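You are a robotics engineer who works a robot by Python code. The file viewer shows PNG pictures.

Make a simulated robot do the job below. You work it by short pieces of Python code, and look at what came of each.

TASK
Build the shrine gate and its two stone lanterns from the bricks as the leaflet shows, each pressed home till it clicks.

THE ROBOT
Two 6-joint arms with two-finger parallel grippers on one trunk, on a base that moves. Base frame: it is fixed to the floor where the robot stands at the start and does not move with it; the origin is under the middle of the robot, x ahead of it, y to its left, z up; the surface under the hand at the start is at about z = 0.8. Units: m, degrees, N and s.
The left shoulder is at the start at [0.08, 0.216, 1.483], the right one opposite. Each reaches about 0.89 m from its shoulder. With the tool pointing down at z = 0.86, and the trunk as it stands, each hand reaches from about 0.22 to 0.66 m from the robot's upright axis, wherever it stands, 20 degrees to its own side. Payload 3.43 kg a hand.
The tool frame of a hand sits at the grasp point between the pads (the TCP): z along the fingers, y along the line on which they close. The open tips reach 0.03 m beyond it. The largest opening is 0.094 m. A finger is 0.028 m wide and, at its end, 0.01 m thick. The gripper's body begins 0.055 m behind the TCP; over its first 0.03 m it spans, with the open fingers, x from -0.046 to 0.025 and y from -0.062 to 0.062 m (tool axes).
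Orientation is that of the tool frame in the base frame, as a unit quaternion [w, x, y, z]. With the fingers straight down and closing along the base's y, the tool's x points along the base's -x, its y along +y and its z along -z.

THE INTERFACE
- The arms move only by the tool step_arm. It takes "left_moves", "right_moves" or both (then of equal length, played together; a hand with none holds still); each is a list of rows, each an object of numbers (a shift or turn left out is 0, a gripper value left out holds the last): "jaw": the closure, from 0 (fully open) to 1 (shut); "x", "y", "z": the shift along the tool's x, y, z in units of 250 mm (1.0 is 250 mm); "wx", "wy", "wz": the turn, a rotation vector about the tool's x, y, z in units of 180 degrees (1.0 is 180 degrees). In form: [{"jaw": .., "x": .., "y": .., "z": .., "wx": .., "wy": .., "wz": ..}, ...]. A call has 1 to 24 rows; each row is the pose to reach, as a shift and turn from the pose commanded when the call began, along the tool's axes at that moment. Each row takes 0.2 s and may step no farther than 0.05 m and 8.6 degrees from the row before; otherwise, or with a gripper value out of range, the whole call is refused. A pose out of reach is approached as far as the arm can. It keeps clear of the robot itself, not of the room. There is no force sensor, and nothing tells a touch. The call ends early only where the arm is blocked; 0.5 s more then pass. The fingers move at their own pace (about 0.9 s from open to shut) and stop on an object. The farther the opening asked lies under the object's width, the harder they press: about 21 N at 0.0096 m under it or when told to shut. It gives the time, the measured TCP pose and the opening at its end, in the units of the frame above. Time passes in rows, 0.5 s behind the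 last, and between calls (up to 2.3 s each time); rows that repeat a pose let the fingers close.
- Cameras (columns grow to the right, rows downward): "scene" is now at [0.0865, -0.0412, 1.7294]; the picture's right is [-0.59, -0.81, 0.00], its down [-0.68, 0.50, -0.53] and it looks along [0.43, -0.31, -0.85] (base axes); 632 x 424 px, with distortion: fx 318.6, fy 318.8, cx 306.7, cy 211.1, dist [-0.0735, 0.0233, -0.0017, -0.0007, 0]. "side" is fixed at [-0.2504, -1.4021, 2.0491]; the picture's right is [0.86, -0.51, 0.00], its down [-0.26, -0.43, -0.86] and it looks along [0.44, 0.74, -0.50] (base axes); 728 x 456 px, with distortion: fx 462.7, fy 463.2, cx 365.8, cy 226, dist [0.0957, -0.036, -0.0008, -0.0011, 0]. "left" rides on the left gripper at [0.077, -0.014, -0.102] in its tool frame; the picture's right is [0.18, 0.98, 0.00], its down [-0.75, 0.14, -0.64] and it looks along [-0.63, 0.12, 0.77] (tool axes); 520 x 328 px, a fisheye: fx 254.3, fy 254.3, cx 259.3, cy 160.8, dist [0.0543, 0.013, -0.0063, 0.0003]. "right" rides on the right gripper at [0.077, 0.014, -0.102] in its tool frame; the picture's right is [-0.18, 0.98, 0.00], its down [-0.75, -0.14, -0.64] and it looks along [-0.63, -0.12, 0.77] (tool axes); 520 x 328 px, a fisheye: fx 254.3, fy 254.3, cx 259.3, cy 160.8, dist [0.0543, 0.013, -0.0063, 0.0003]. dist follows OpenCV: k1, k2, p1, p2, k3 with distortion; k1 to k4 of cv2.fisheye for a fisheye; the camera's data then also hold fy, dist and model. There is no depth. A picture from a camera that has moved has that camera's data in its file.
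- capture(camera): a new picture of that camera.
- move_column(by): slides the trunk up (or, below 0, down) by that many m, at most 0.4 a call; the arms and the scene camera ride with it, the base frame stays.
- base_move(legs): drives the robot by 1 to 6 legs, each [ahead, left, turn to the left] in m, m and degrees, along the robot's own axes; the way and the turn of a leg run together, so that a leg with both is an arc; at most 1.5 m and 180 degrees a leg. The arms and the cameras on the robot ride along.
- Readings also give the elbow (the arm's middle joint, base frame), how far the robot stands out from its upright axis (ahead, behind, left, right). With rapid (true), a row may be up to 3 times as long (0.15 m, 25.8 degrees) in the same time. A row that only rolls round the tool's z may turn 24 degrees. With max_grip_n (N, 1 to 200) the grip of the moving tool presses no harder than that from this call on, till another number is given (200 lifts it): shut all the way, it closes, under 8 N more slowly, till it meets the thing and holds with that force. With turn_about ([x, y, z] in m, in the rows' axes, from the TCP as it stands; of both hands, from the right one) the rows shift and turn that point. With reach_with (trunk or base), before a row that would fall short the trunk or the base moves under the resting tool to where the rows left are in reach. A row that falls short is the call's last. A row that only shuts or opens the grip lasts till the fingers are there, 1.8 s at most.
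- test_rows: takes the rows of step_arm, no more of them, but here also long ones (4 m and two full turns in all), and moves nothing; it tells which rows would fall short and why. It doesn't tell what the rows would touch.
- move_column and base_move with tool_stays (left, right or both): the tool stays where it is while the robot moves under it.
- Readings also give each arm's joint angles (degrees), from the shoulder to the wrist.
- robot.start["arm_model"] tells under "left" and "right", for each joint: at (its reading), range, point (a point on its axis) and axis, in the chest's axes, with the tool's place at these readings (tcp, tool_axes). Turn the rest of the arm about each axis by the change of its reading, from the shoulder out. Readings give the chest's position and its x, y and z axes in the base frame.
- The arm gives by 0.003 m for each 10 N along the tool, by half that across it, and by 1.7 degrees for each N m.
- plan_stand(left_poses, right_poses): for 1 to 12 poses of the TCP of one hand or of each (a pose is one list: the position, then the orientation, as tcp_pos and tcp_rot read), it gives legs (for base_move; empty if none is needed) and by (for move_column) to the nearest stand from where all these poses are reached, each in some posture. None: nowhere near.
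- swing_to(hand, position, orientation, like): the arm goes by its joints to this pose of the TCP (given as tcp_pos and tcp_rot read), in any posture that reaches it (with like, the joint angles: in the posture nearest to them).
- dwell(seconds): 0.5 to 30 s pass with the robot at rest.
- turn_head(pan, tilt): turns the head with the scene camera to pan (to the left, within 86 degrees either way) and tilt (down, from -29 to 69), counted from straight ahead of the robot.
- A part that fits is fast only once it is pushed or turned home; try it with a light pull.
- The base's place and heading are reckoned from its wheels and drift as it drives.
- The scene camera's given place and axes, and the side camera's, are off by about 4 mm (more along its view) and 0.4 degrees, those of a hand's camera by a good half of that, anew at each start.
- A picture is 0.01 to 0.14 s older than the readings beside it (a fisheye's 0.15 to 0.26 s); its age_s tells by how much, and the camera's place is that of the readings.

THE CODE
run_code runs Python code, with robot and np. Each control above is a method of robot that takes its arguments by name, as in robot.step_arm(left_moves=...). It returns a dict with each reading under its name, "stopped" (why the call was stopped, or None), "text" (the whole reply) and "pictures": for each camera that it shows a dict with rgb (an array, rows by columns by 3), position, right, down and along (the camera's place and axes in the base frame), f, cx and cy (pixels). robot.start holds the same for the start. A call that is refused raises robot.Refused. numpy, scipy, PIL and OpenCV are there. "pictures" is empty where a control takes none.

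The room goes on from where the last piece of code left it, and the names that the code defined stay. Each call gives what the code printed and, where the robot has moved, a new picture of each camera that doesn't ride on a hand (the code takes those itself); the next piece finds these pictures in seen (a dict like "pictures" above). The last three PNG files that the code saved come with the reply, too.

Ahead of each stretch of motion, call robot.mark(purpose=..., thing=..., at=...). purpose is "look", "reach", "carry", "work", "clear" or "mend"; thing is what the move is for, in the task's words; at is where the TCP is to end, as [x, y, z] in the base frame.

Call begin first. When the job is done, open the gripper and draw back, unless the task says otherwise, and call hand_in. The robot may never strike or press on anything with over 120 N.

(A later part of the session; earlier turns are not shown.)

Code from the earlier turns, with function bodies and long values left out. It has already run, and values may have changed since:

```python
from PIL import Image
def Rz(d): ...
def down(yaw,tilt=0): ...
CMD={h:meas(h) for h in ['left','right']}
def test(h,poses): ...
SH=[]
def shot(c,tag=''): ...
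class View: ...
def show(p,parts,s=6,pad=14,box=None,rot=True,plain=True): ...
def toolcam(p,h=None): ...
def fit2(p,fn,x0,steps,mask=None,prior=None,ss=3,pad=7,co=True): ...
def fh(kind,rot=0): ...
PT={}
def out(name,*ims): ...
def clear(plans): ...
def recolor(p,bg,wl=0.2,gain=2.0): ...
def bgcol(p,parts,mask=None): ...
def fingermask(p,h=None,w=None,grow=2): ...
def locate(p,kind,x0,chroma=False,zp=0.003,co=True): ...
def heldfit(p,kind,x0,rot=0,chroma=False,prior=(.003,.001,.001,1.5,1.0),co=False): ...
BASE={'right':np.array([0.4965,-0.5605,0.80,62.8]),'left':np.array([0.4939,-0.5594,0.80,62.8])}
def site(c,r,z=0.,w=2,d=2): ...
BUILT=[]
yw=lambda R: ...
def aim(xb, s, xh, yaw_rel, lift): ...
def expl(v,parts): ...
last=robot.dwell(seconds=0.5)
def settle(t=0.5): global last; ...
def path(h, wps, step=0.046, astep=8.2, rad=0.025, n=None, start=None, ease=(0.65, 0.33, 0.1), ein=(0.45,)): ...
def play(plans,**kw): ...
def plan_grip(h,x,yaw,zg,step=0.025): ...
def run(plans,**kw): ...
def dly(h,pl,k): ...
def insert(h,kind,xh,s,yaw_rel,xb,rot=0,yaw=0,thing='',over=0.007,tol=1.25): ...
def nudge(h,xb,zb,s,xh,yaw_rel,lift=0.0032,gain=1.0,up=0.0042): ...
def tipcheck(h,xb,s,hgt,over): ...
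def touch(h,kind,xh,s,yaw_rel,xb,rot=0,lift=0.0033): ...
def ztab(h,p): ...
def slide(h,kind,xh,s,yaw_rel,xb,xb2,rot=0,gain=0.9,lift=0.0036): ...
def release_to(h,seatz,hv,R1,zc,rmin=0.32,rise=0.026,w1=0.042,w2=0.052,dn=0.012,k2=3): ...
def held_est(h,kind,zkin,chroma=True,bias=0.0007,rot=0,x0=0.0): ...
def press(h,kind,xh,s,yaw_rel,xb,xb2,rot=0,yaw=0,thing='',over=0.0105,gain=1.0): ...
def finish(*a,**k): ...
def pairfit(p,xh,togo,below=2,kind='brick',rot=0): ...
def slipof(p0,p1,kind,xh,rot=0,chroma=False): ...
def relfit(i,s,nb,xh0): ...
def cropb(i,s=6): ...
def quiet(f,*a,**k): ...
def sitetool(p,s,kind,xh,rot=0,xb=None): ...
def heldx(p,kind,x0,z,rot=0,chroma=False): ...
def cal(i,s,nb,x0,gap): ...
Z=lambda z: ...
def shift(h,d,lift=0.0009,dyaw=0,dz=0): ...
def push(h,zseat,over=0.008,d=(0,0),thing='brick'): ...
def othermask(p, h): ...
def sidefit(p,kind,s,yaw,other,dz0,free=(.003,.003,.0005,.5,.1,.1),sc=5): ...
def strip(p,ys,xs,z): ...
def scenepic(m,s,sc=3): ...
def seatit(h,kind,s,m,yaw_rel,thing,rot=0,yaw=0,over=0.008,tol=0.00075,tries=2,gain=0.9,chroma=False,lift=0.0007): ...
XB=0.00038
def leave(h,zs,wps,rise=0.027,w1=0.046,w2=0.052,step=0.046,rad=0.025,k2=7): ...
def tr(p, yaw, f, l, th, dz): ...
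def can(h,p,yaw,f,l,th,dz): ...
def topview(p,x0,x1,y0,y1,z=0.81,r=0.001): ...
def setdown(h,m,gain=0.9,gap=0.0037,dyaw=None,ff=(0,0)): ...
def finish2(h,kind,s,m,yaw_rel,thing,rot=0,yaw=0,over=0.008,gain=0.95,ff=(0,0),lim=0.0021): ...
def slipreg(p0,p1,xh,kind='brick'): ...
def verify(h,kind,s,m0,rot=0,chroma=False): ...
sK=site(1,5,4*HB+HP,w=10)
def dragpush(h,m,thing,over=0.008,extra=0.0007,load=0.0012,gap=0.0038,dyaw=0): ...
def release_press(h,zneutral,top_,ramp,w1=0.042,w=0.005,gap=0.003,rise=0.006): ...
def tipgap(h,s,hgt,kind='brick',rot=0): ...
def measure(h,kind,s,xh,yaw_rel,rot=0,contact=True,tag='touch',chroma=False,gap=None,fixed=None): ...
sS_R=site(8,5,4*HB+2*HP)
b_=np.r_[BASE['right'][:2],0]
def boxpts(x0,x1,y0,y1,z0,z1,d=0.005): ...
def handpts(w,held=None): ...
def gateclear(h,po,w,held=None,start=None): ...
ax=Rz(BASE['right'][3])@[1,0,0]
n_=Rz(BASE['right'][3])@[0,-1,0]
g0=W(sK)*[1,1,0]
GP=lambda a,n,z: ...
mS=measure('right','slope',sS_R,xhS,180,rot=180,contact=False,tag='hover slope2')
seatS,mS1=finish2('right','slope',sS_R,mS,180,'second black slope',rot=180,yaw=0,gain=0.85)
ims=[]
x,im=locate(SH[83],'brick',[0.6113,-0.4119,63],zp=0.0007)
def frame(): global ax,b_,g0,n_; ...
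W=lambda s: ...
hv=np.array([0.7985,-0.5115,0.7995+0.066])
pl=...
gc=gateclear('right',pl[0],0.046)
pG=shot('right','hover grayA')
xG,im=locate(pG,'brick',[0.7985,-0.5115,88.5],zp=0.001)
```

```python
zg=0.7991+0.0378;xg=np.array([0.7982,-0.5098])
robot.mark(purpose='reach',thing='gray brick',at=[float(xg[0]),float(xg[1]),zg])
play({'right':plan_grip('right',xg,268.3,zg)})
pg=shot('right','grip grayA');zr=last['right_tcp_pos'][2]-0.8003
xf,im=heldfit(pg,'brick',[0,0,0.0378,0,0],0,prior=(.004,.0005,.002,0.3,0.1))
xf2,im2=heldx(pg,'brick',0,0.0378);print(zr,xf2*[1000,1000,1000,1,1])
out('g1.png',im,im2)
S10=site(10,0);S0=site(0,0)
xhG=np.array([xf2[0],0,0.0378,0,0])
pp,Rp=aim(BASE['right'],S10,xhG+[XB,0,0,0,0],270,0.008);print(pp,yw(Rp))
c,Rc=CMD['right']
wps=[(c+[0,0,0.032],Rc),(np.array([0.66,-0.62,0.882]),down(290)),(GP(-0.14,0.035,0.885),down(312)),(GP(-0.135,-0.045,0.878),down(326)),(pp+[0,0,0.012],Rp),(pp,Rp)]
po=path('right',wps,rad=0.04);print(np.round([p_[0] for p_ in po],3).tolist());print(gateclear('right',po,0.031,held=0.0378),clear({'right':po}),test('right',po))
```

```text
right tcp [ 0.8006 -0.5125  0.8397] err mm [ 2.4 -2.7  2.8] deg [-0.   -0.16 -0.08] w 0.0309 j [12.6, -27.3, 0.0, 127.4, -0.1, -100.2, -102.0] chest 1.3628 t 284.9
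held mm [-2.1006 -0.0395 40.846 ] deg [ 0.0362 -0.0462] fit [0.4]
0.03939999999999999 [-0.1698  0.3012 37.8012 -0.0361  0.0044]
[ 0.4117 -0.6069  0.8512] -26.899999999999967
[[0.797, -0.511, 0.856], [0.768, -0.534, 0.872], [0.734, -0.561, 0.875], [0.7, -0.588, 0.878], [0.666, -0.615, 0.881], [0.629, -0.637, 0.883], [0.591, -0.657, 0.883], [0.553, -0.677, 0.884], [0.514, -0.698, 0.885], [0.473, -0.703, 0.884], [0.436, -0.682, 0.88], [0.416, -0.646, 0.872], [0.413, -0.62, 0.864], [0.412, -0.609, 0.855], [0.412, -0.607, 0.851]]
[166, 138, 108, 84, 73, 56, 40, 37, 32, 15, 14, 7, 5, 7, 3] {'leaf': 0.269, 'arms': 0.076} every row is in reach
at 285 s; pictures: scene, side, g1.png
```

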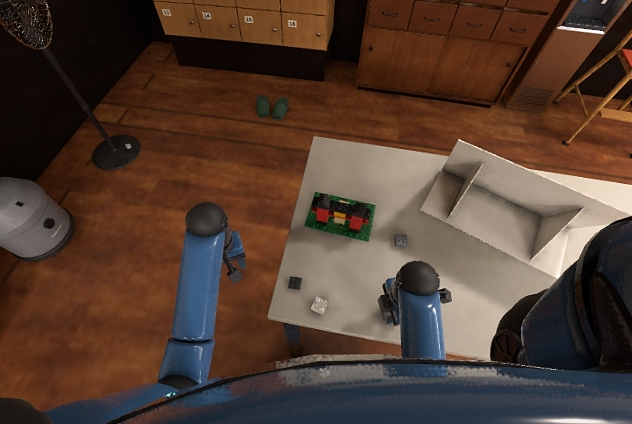

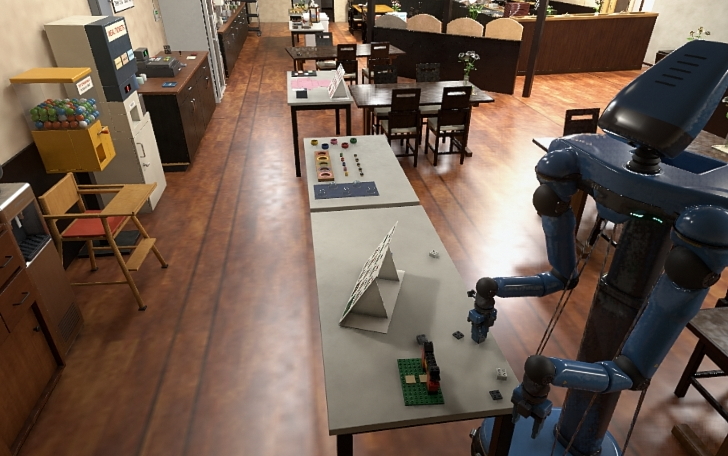

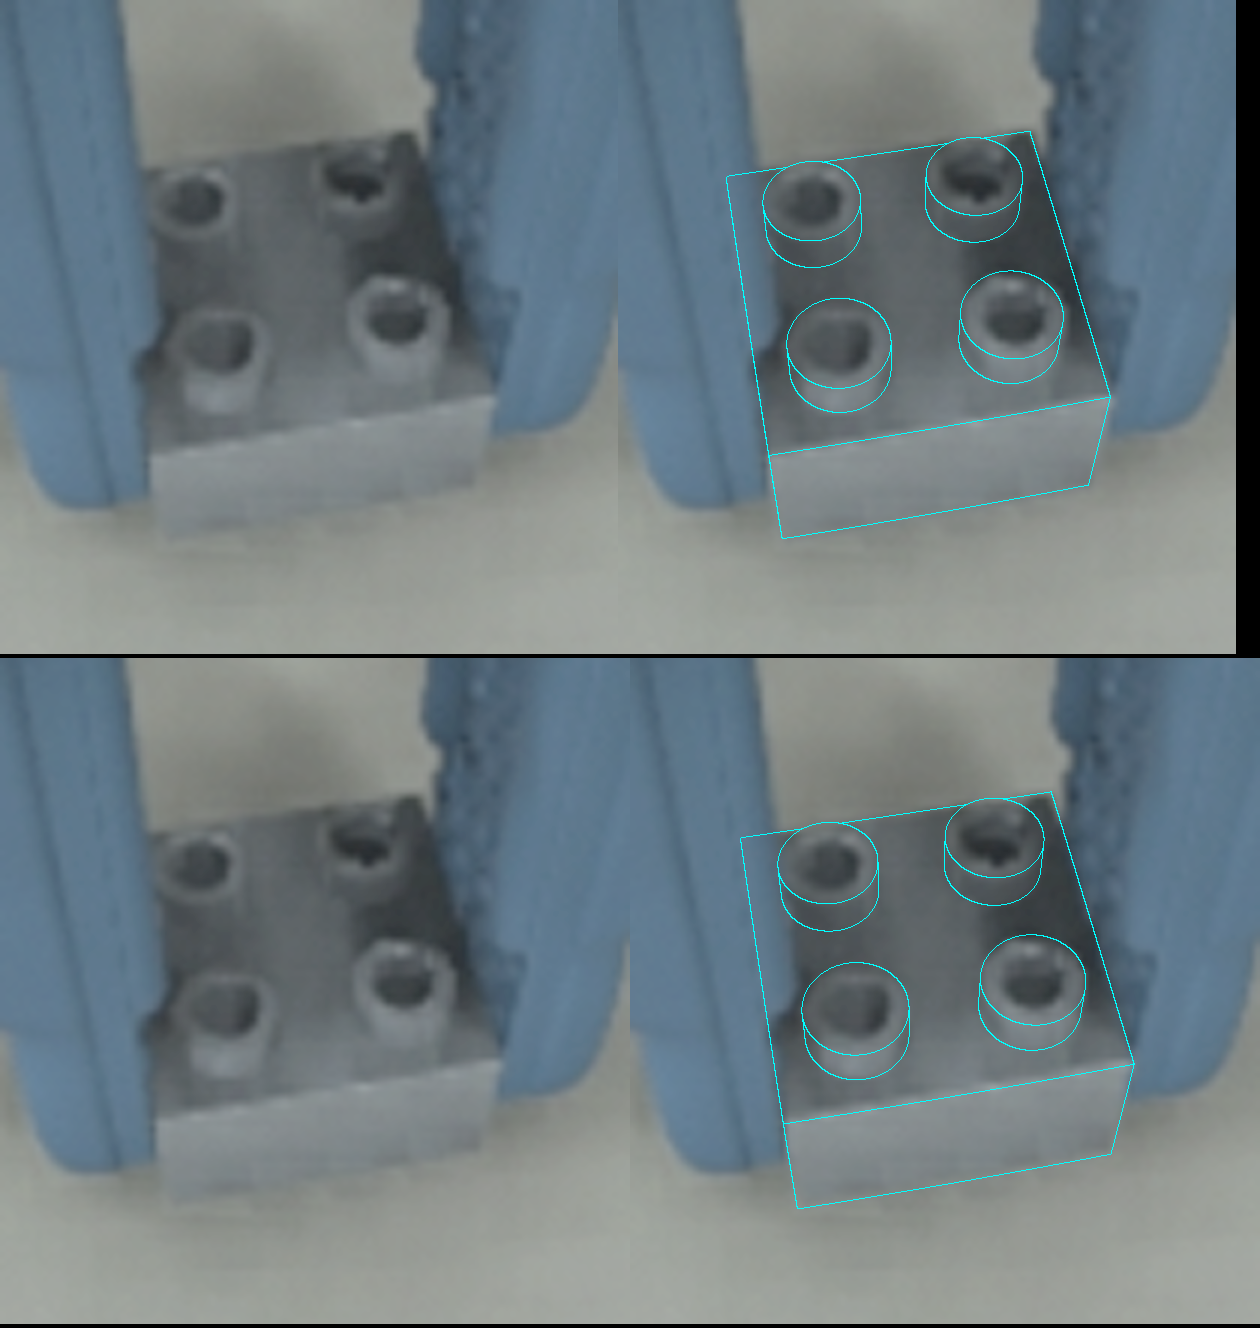

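```python
xhG=np.array([-0.0013,0.0001,0.0395,0,0]);FIXED=False
pp,Rp=aim(BASE['right'],S10,xhG+[XB,0,0,0,0],270,0.008)
wps=[(c+[0,0,0.032],Rc),(np.array([0.66,-0.62,0.884]),down(290)),(GP(-0.145,0.035,0.893),down(312)),(GP(-0.135,-0.07,0.89),down(328)),(pp+[0,0,0.02]-n_*0.003,Rp),(pp,Rp)]
po=path('right',wps,rad=0.035);gc=gateclear('right',po,0.031,held=0.0395);print(gc);assert min(gc[:-2])>=11
robot.mark(purpose='carry',thing='gray brick',at=list(map(float,pp)))
run({'right':(po,None)});settle()
mG=measure('right','brick',S10,xhG,270,contact=False,tag='hover grayA')
out('g1.png',mG['im'],scenepic(mG,S10));Image.fromarray(mG['p']['rgb'][::-1,::-1]).resize((1560,984),Image.LANCZOS).save('g2.png')
```

```text
[166, 136, 105, 82, 72, 52, 43, 38, 30, 17, 21, 21, 20, 8, 3]
{'right': 15} {'leaf': 0.269, 'arms': 0.074}
right tcp [ 0.4136 -0.6081  0.8557] err mm [ 3.  -1.6  2.8] deg [-0.17  0.28  0.08] w 0.0309 j [-6.3, 37.9, 0.0, 51.6, 0.1, -89.3, -148.1] chest 1.3628 t 288.4
hover grayA site [ 1.63  0.65 48.12] held [-1.27  0.1  39.5 ] (fit [-1.27  0.34] -0.09 ) TO GO [2.52 0.55 8.62] yaw -0.1 tilt [0.11 0.14]
at 289 s; pictures: scene, side, g1.png, g2.png
```

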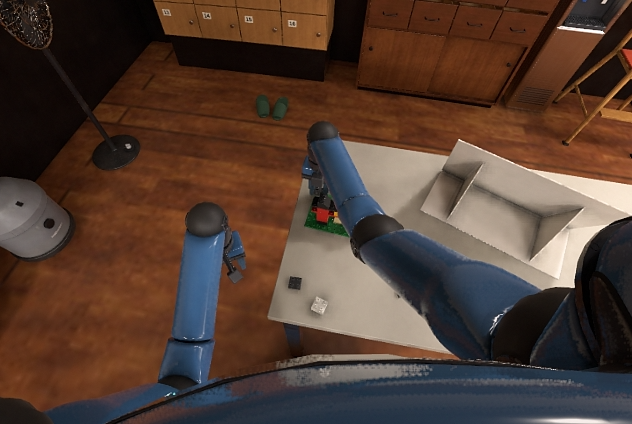

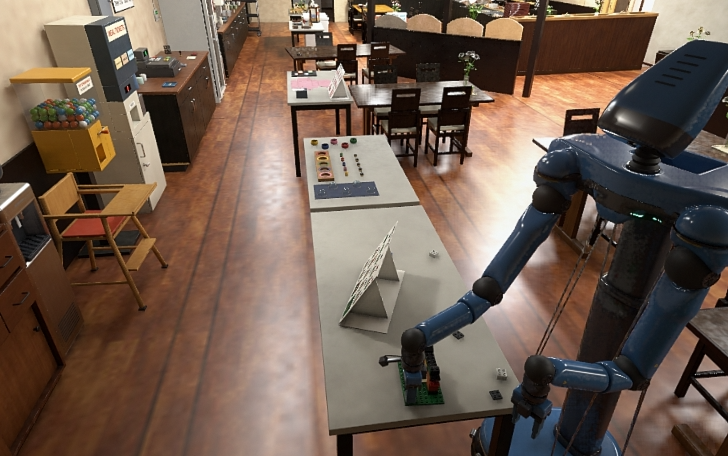

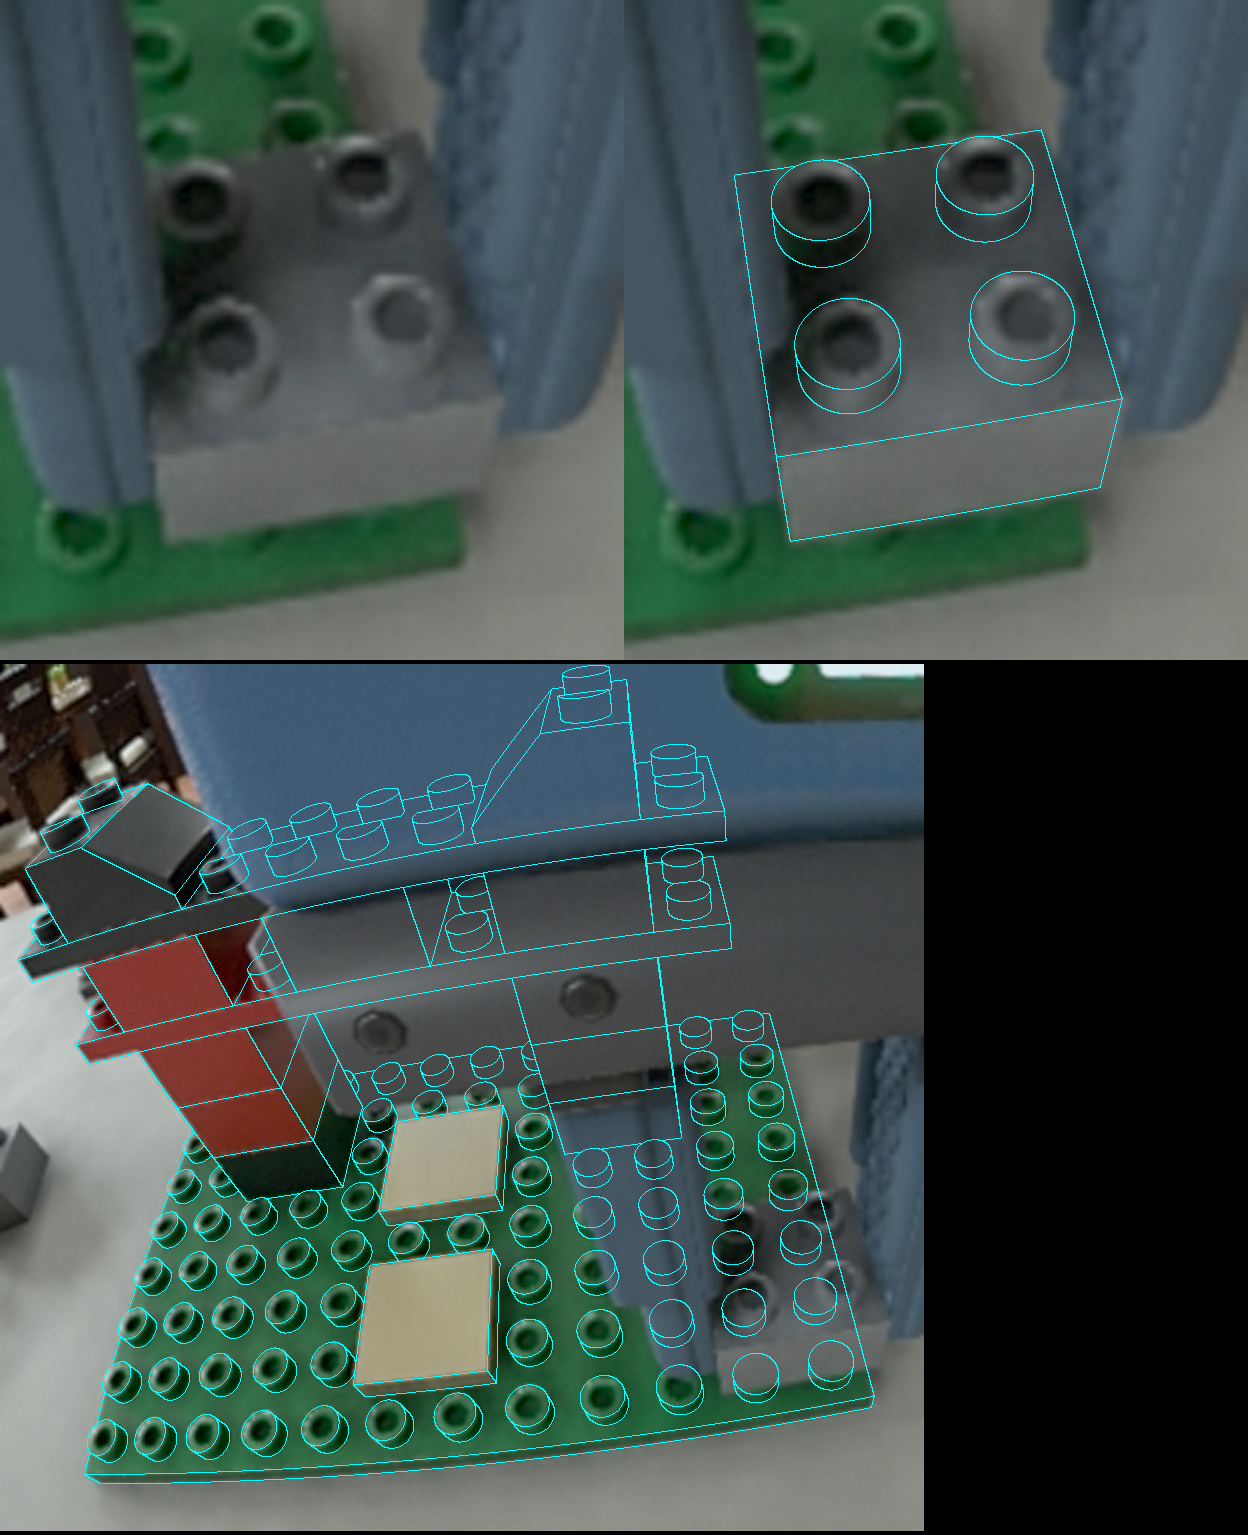

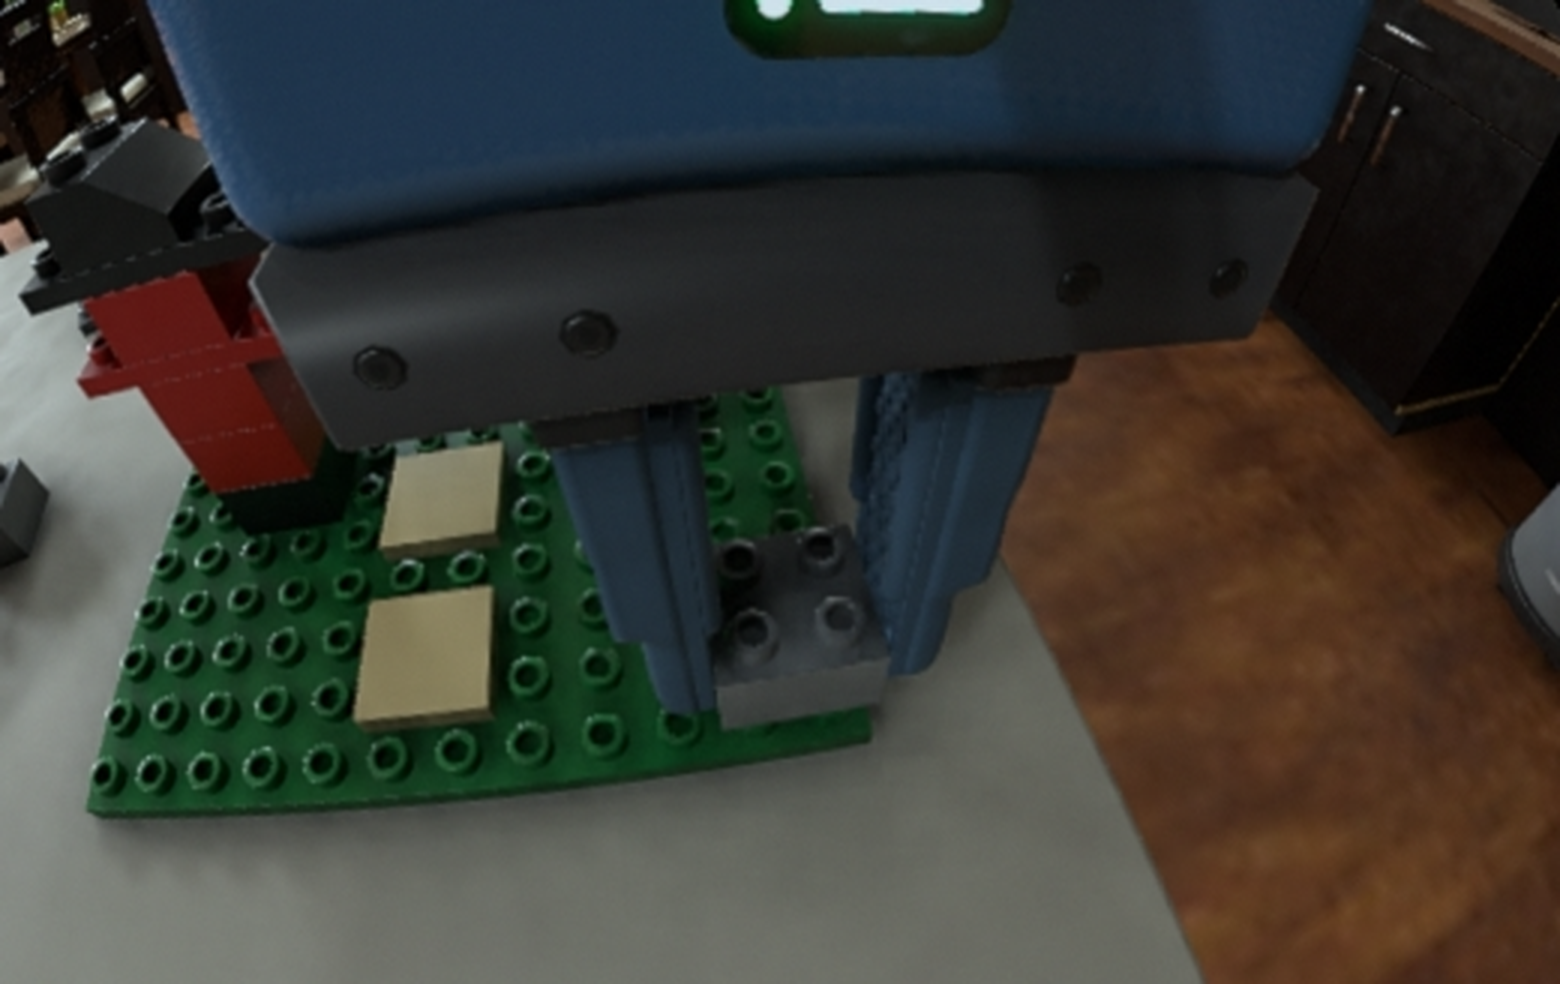

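```python
seatG,mG1=finish2('right','brick',S10,mG,270,'gray brick',gain=0.9)
```

```text
right tcp [ 0.4098 -0.6061  0.8491] err mm [ 1.  -1.1  1.1] deg [-0.17  0.28  0.18] w 0.0309 j [-6.1, 38.8, 0.0, 48.9, 0.1, -87.5, -148.3] chest 1.3636 t 290.6
touch site [-1.63 -0.13 42.5 ] held [-0.65  0.1  38.31] (fit [-0.65  0.42] -0.12 ) TO GO [-1.36 -0.23  4.2 ] yaw -0.04 tilt [0.14 0.16]
right tcp [ 0.4106 -0.6078  0.8454] err mm [ 0.7 -2.   9.2] deg [-0.28  0.3   0.18] w 0.0309 j [-6.1, 39.2, 0.0, 47.1, 0.2, -86.2, -148.3] chest 1.3635 t 292.7
slip by the studs 0.0 mm (match 0.98)
hand down by picture 4.9, by reading 3.7; PART DOWN 4.9 mm; sideways [1.44 0.26]
at 293 s; pictures: scene, side, g1.png
```

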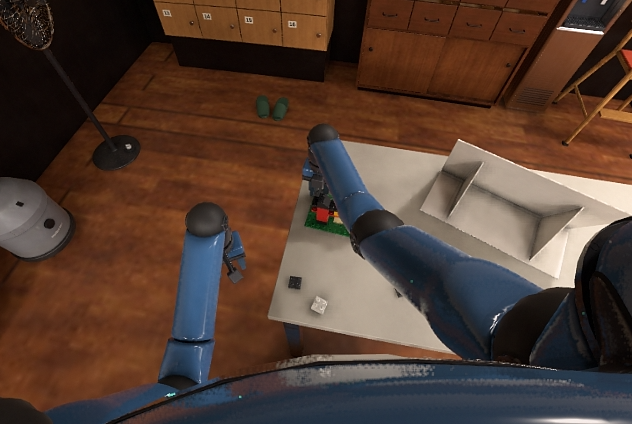

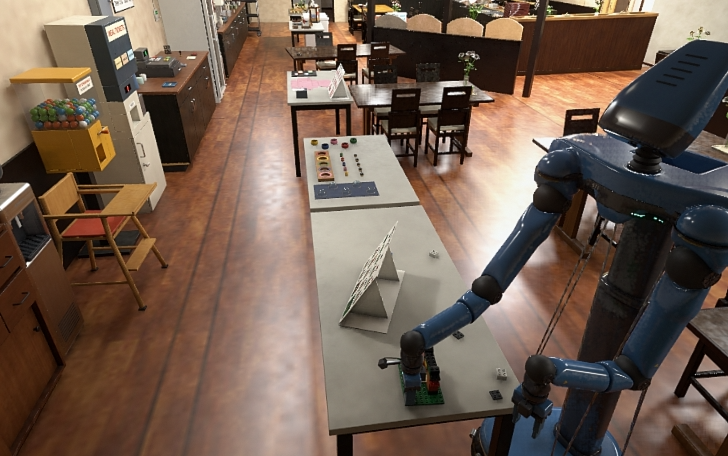

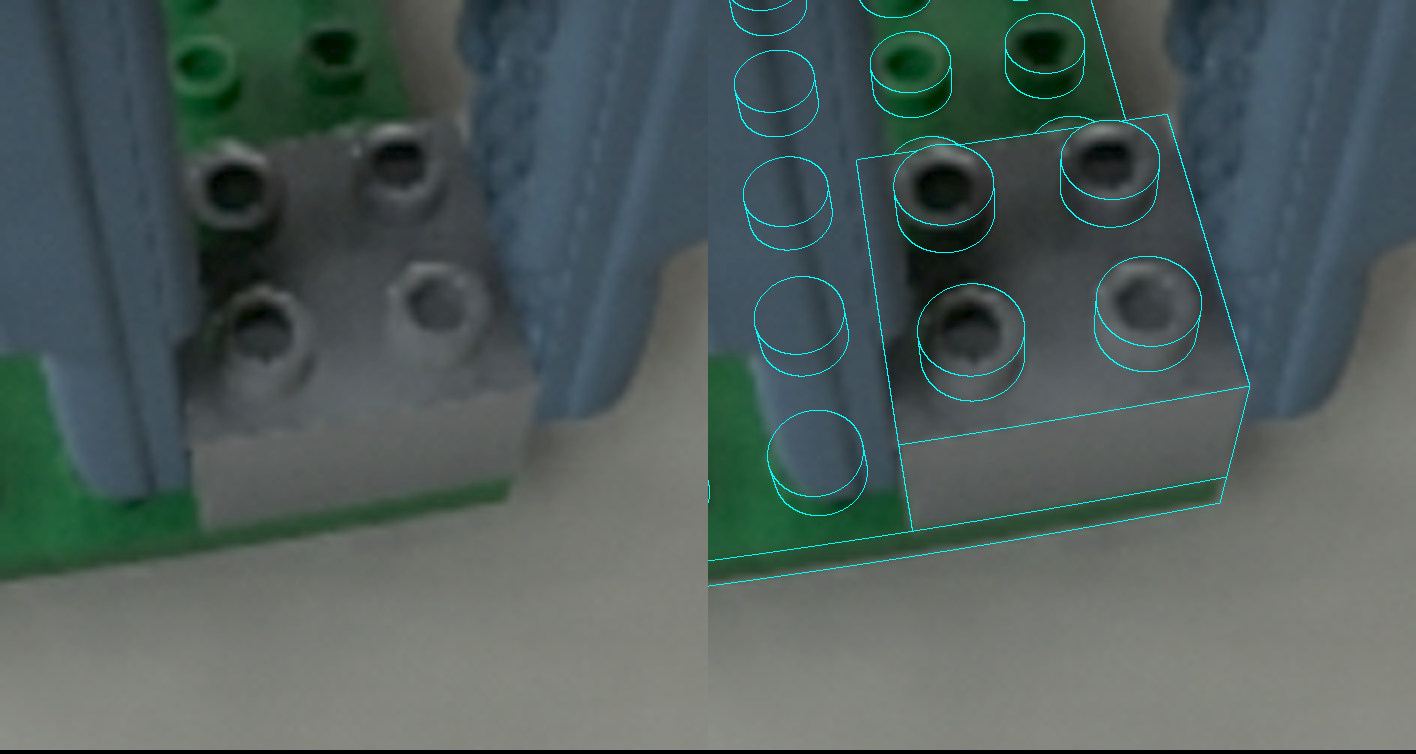

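```python
BUILT.append(('brick',S10,0))
B333=np.r_[0.5*(mG['xb'][:2]+mG1['xb'][:2]),0.7985,0.5*(mG['xb'][3]+mG1['xb'][3])];print(B333)
hv=np.array([0.6090,-0.4135,0.7988+0.066])
pl=leave('right',seatG[2]+0.0005,[(GP(0.0,-0.092,0.885),down(315)),(GP(0.125,-0.08,0.885),down(283)),(GP(0.17,-0.015,0.876),down(260)),(hv,down(255))],rise=0.026,rad=0.035,w1=0.044)
gc=gateclear('right',pl[0],0.044);print(gc,clear({'right':pl[0]}))
assert min(gc[5:])>=8
robot.mark(purpose='reach',thing='second gray brick',at=list(map(float,hv)))
run({'right':pl});settle()
pG=shot('right','hover grayB');ZT=0.799
xG,im=locate(pG,'brick',[0.609,-0.4135,75],zp=0.001)
out('g1.png',im)
```

```text
[ 0.489  -0.5562  0.7985 62.9233]
[0, 5, 5, 6, 6, 12, 16, 22, 22, 23, 28, 38, 44, 46, 48, 50, 52] {'leaf': 0.051, 'arms': 0.196}
{'right': 17} {'leaf': 0.051, 'arms': 0.196}
right tcp [ 0.6112 -0.4145  0.8687] err mm [ 2.2 -1.   3.9] deg [ 0.18  0.14 -0.11] w 0.0515 j [19.9, 7.2, 0.0, 101.1, -0.1, -108.2, -96.0] chest 1.3639 t 296.8
located [ 0.6093 -0.4114  0.7981 73.7763] fit [0.401] coarse [ 0.6096 -0.413   0.7988 78.2587]
at 297 s; pictures: scene, side, g1.png
```

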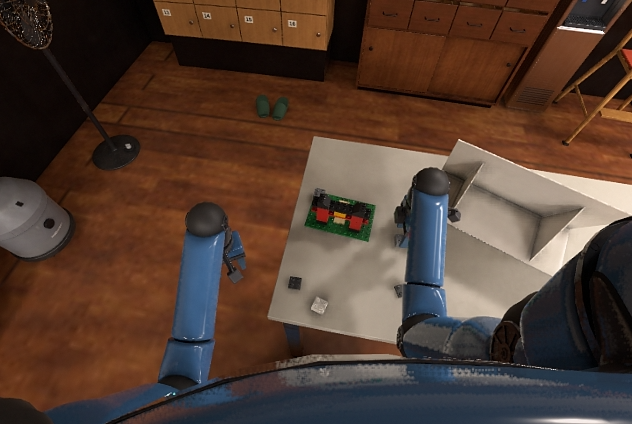

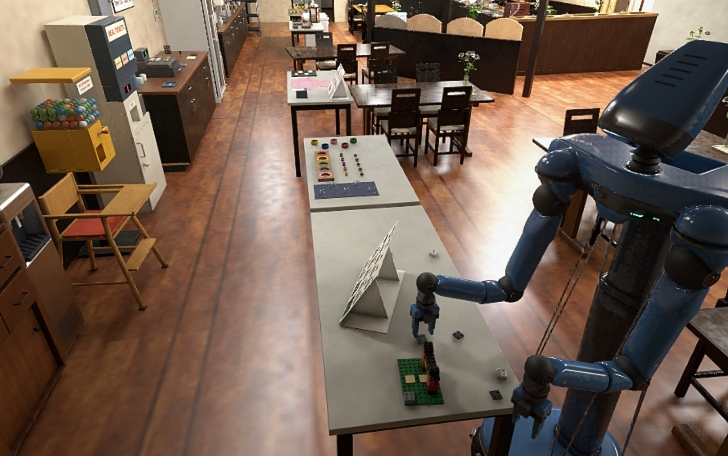

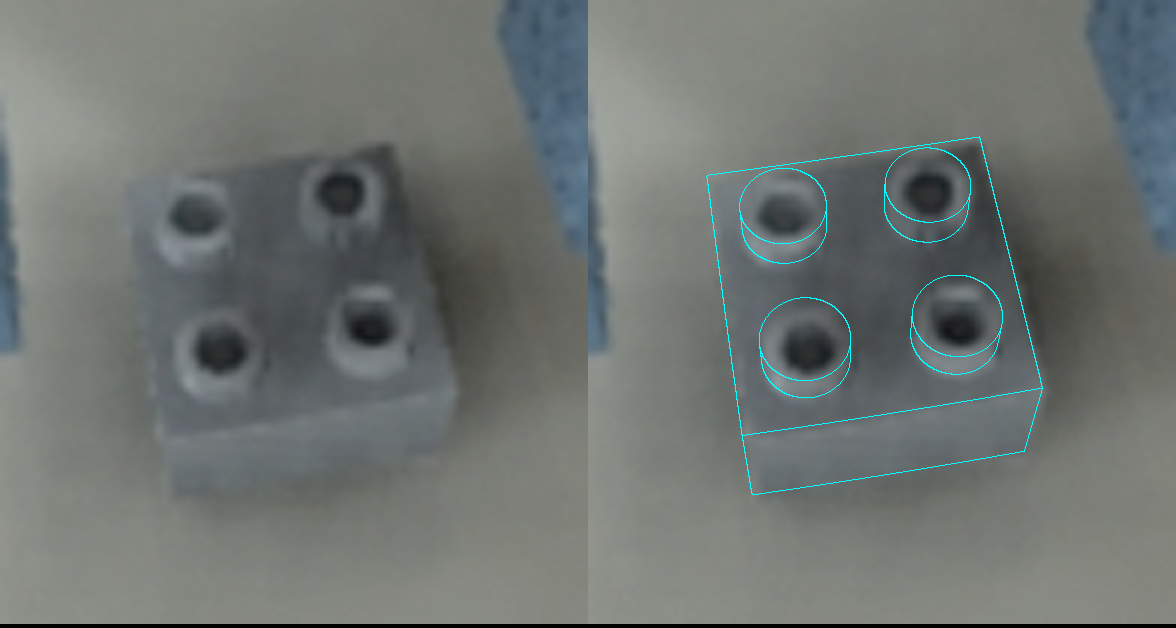

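```python
def take(name,kind,xg,yaw,zg,zkin,chroma=False,fitw=1.0,bias=0.001):
    robot.mark(purpose='reach',thing=name,at=[float(xg[0]),float(xg[1]),float(zg)])
    play({'right':plan_grip('right',xg,yaw,zg)})
    pg=shot('right','grip '+name);zr=last['right_tcp_pos'][2]-0.8003;assert 0.029<last['right_grip_width']<0.0325
    xf,im=heldfit(pg,kind,[0,0,zkin,0,0],0,prior=(.004,.0005,.002,0.3,0.1),chroma=chroma)
    z=(zkin+zr+fitw*(xf[2]-bias))/(2+fitw);x,im2=heldx(pg,kind,xf[0]+0.55*(xf[2]-z),z,0,chroma)
    print('z kin/read/fit',zkin*1000,round(zr*1000,1),round(xf[2]*1000,1),'->',np.round(x[:3]*1000,2))
    return np.array([x[0],0.0001,z,0,0]),im2
xhG,imh=take('second gray brick','brick',np.array([0.6096,-0.4105]),254,0.7975+0.0378,0.0378)
BASE['right']=B333.copy();frame()
pp,Rp=aim(BASE['right'],S0,xhG+[XB,0,0,0,0],270,0.008);print(pp,yw(Rp))
c,Rc=CMD['right']
wps=[(c+[0,0,0.03],Rc),(GP(0.155,-0.04,0.882),down(285)),(GP(0.115,-0.083,0.88),down(320)),(pp+[0,0,0.014]-n_*0.002,Rp),(pp,Rp)]
po=path('right',wps,rad=0.03);gc=gateclear('right',po,0.031,held=xhG[2]);print(gc);assert min(gc[:-2])>=11
robot.mark(purpose='carry',thing='second gray brick',at=list(map(float,pp)))
run({'right':(po,None)});settle()
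mG=measure('right','brick',S0,xhG,270,contact=False,tag='hover grayB')
out('g1.png',imh,mG['im'],scenepic(mG,S0));Image.fromarray(mG['p']['rgb'][::-1,::-1]).resize((1560,984),Image.LANCZOS).save('g2.png')
```

```text
right tcp [ 0.6126 -0.4099  0.8366] err mm [3.  0.6 1.3] deg [ 0.05 -0.25  0.31] w 0.0306 j [20.5, 6.8, 0.0, 96.2, -0.2, -103.1, -95.9] chest 1.3639 t 299.6
held mm [-0.511   0.2034 40.5707] deg [-0.1073  0.0047] fit [0.108]
z kin/read/fit 37.8 36.3 40.6 -> [ 1.18  0.52 37.89]
[ 0.484  -0.4639  0.8508] -27.07671862369579
[52, 49, 45, 44, 41, 37, 34, 34, 33, 26, 19, 8, 3]
{'right': 13} {'leaf': 0.051, 'arms': 0.276}
right tcp [ 0.4876 -0.4642  0.8515] err mm [ 3.6 -0.3  0.7] deg [0.14 0.08 0.01] w 0.0306 j [9.4, 24.0, 0.0, 74.4, -0.2, -98.3, -163.5] chest 1.3639 t 302.5
hover grayB site [ 2.51 -1.9  45.98] held [ 0.13  0.1  37.89] (fit [0.13 0.51] -0.06 ) TO GO [ 2.   -2.    8.09] yaw -0.12 tilt [-0.16  0.06]
at 303 s; pictures: scene, side, g1.png, g2.png
```

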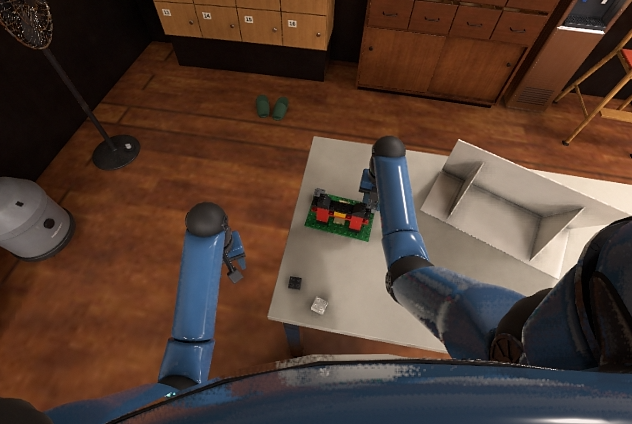

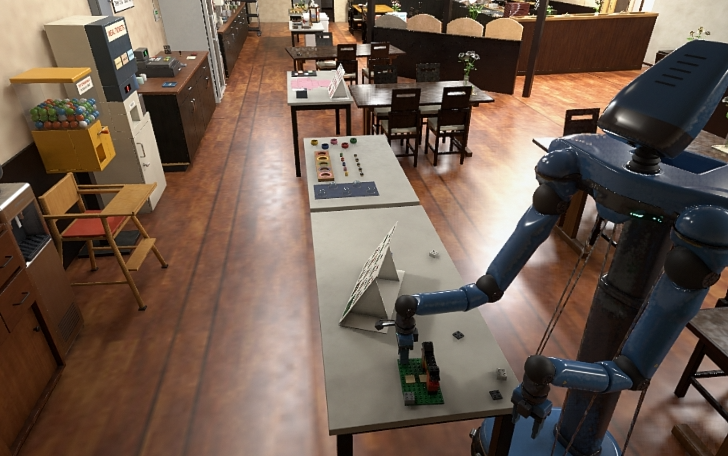

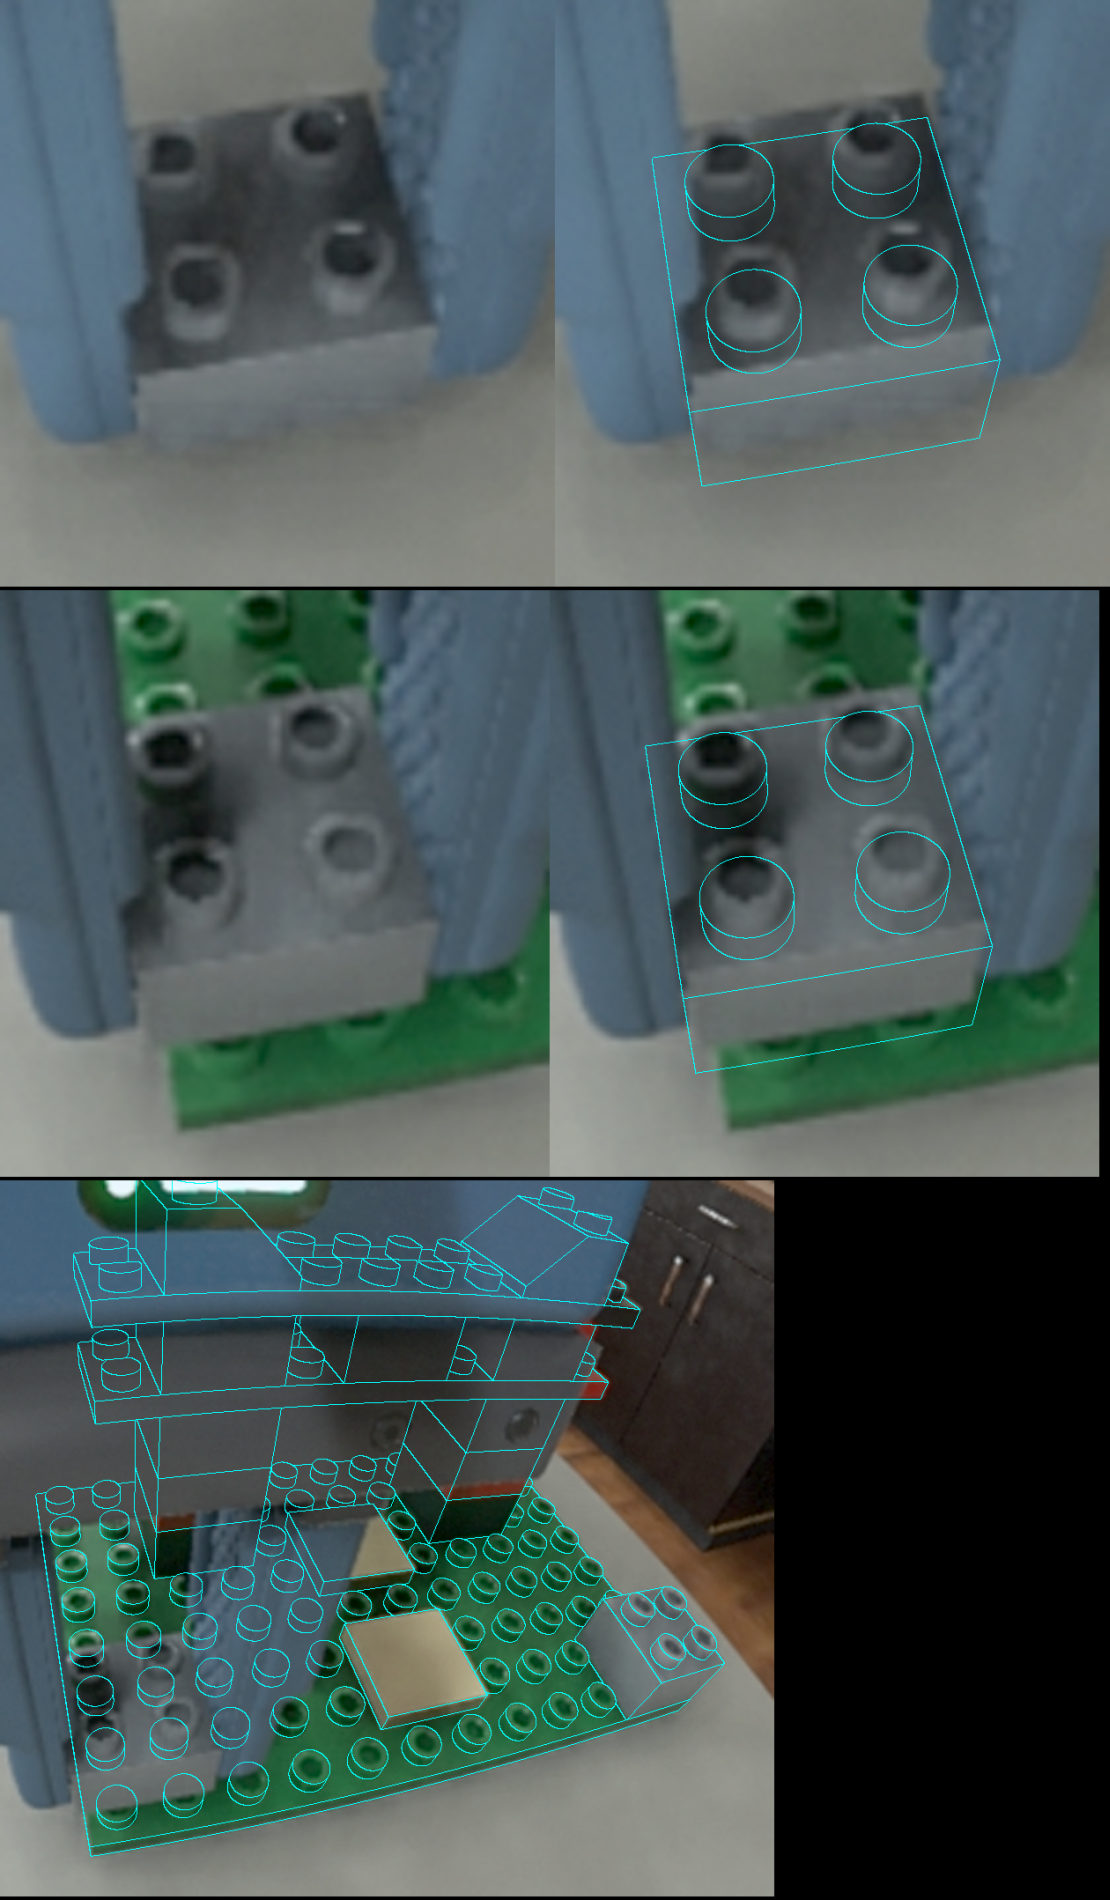

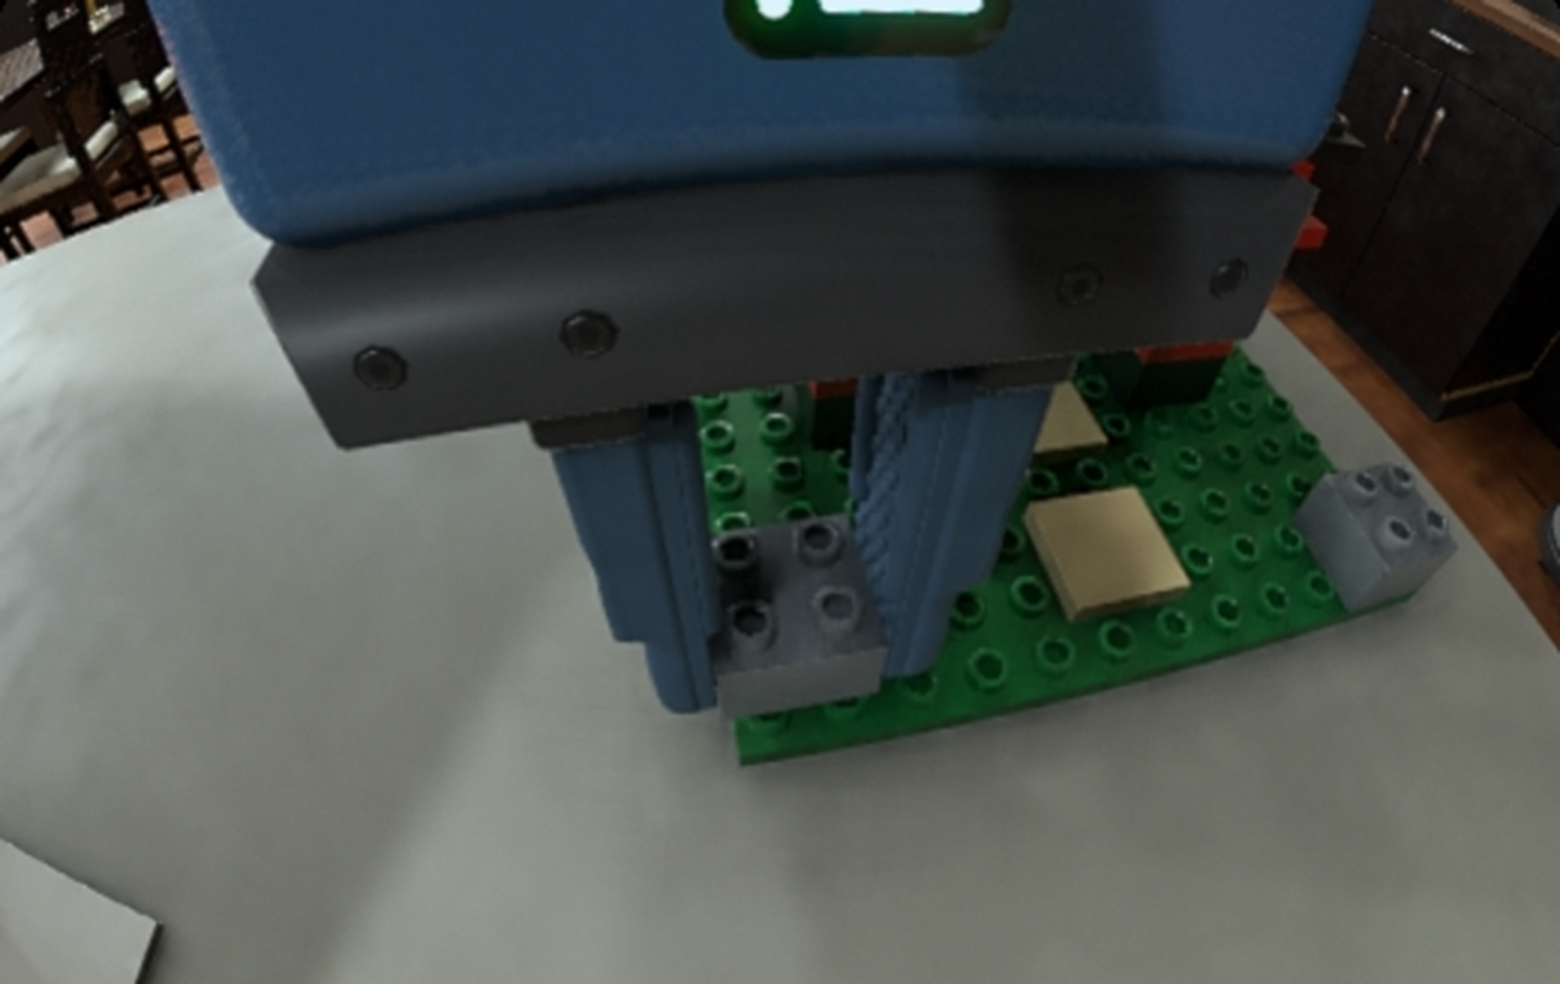

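```python
def heldbest(p,kind,z,rot=0,x0=0.0,span=0.006,chroma=False,zp=1e-5):
    q=toolcam(p);m=fingermask(p,grow=1);fn=fh(kind,rot)
    if chroma: q=recolor(q,bgcol(q,fn([x0,0,z,0,0]),m),0.15)
    v=View(q,fn([x0,0,z,0,0]),ss=2,mask=m,pad=16);xs=x0+np.arange(-span,span+1e-6,0.0005)
    es=[expl(v,fn([x,0,z,0,0])) for x in xs];xb=xs[int(np.argmax(es))]
    x,sd_,ex,xc=fit2(q,fn,[xb,0,z,0,0],[2e-4,2e-4,2e-4,0.6,0.6],m,ss=4,prior=(.002,.0005,zp,0.3,0.05),co=False)
    print('held best',np.round(x[:3]*1000,2),np.round(x[3:],2),'fit',ex);return x,show(q,fn(x),6,pad=18)
x,im=heldbest(mG['p'],'brick',0.0372);x2,im2=heldbest(mG['p'],'brick',0.0372,zp=0.003);x3,im3=heldbest(SH[-2],'brick',0.0372,zp=0.003)
out('g1.png',im,im3)
```

```text
held best [-2.25  0.53 37.2 ] [ 0.23 -0.03] fit [0.351]
held best [-2.85  0.4  38.21] [ 0.26 -0.02] fit [0.364]
held best [-3.96  0.01 40.  ] [ 0.35 -0.03] fit [0.43]
at 303 s; pictures: g1.png
```

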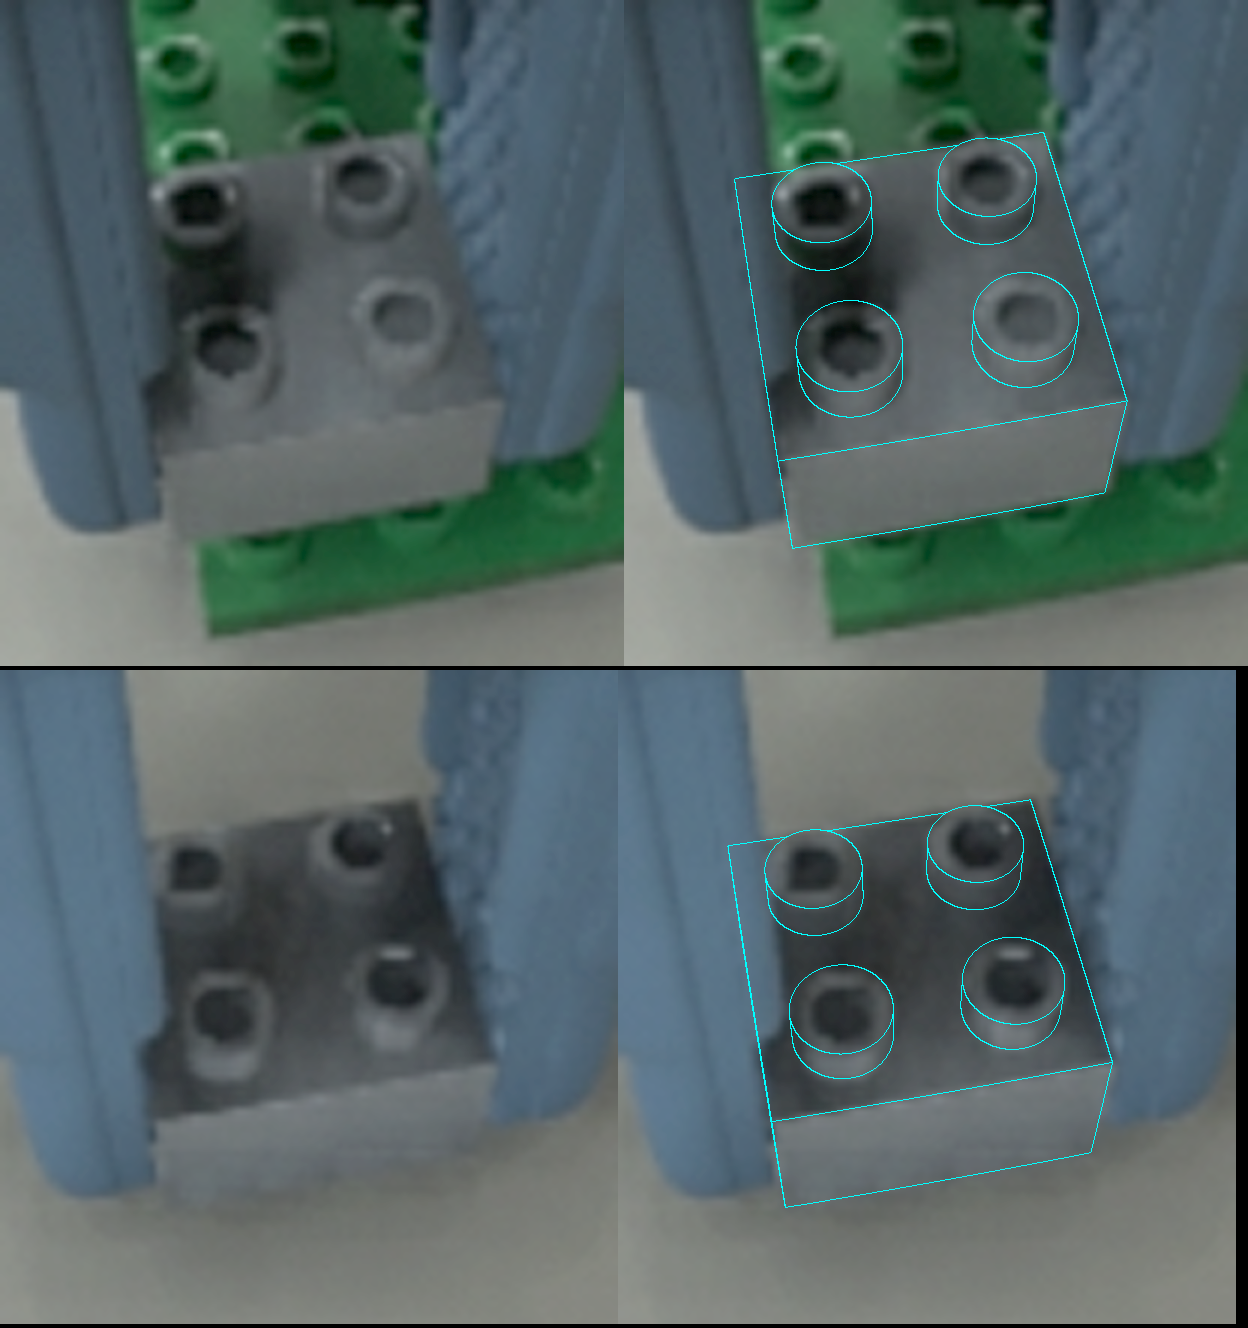

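```python
mG['xh']=np.array([-0.00225,0.0001,0.0372,0,0])
seatG,mG1=finish2('right','brick',S0,mG,270,'second gray brick',gain=0.85)
```

```text
right tcp [ 0.4806 -0.4655  0.8491] err mm [ 0.7 -1.8  3.4] deg [0.14 0.08 0.01] w 0.0306 j [9.3, 25.1, 0.0, 72.0, -0.2, -97.0, -163.2] chest 1.3639 t 304.7
touch site [-2.9   1.51 42.74] held [-3.08  0.1  38.54] (fit [-3.08  0.37] 0.26 ) TO GO [-0.2   1.41  4.2 ] yaw -0.28 tilt [-0.16  0.08]
right tcp [ 0.4823 -0.4631  0.845 ] err mm [ 1.5 -0.6 11.1] deg [ 0.17  0.2  -0.1 ] w 0.0306 j [9.4, 25.3, 0.0, 70.6, -0.2, -95.7, -163.3] chest 1.3636 t 306.8
slip by the studs 0.1 mm (match 0.96)
hand down by picture 4.8, by reading 4.1; PART DOWN 4.7 mm; sideways [ 0.14 -1.5 ]
at 307 s; pictures: scene, side, g1.png
```

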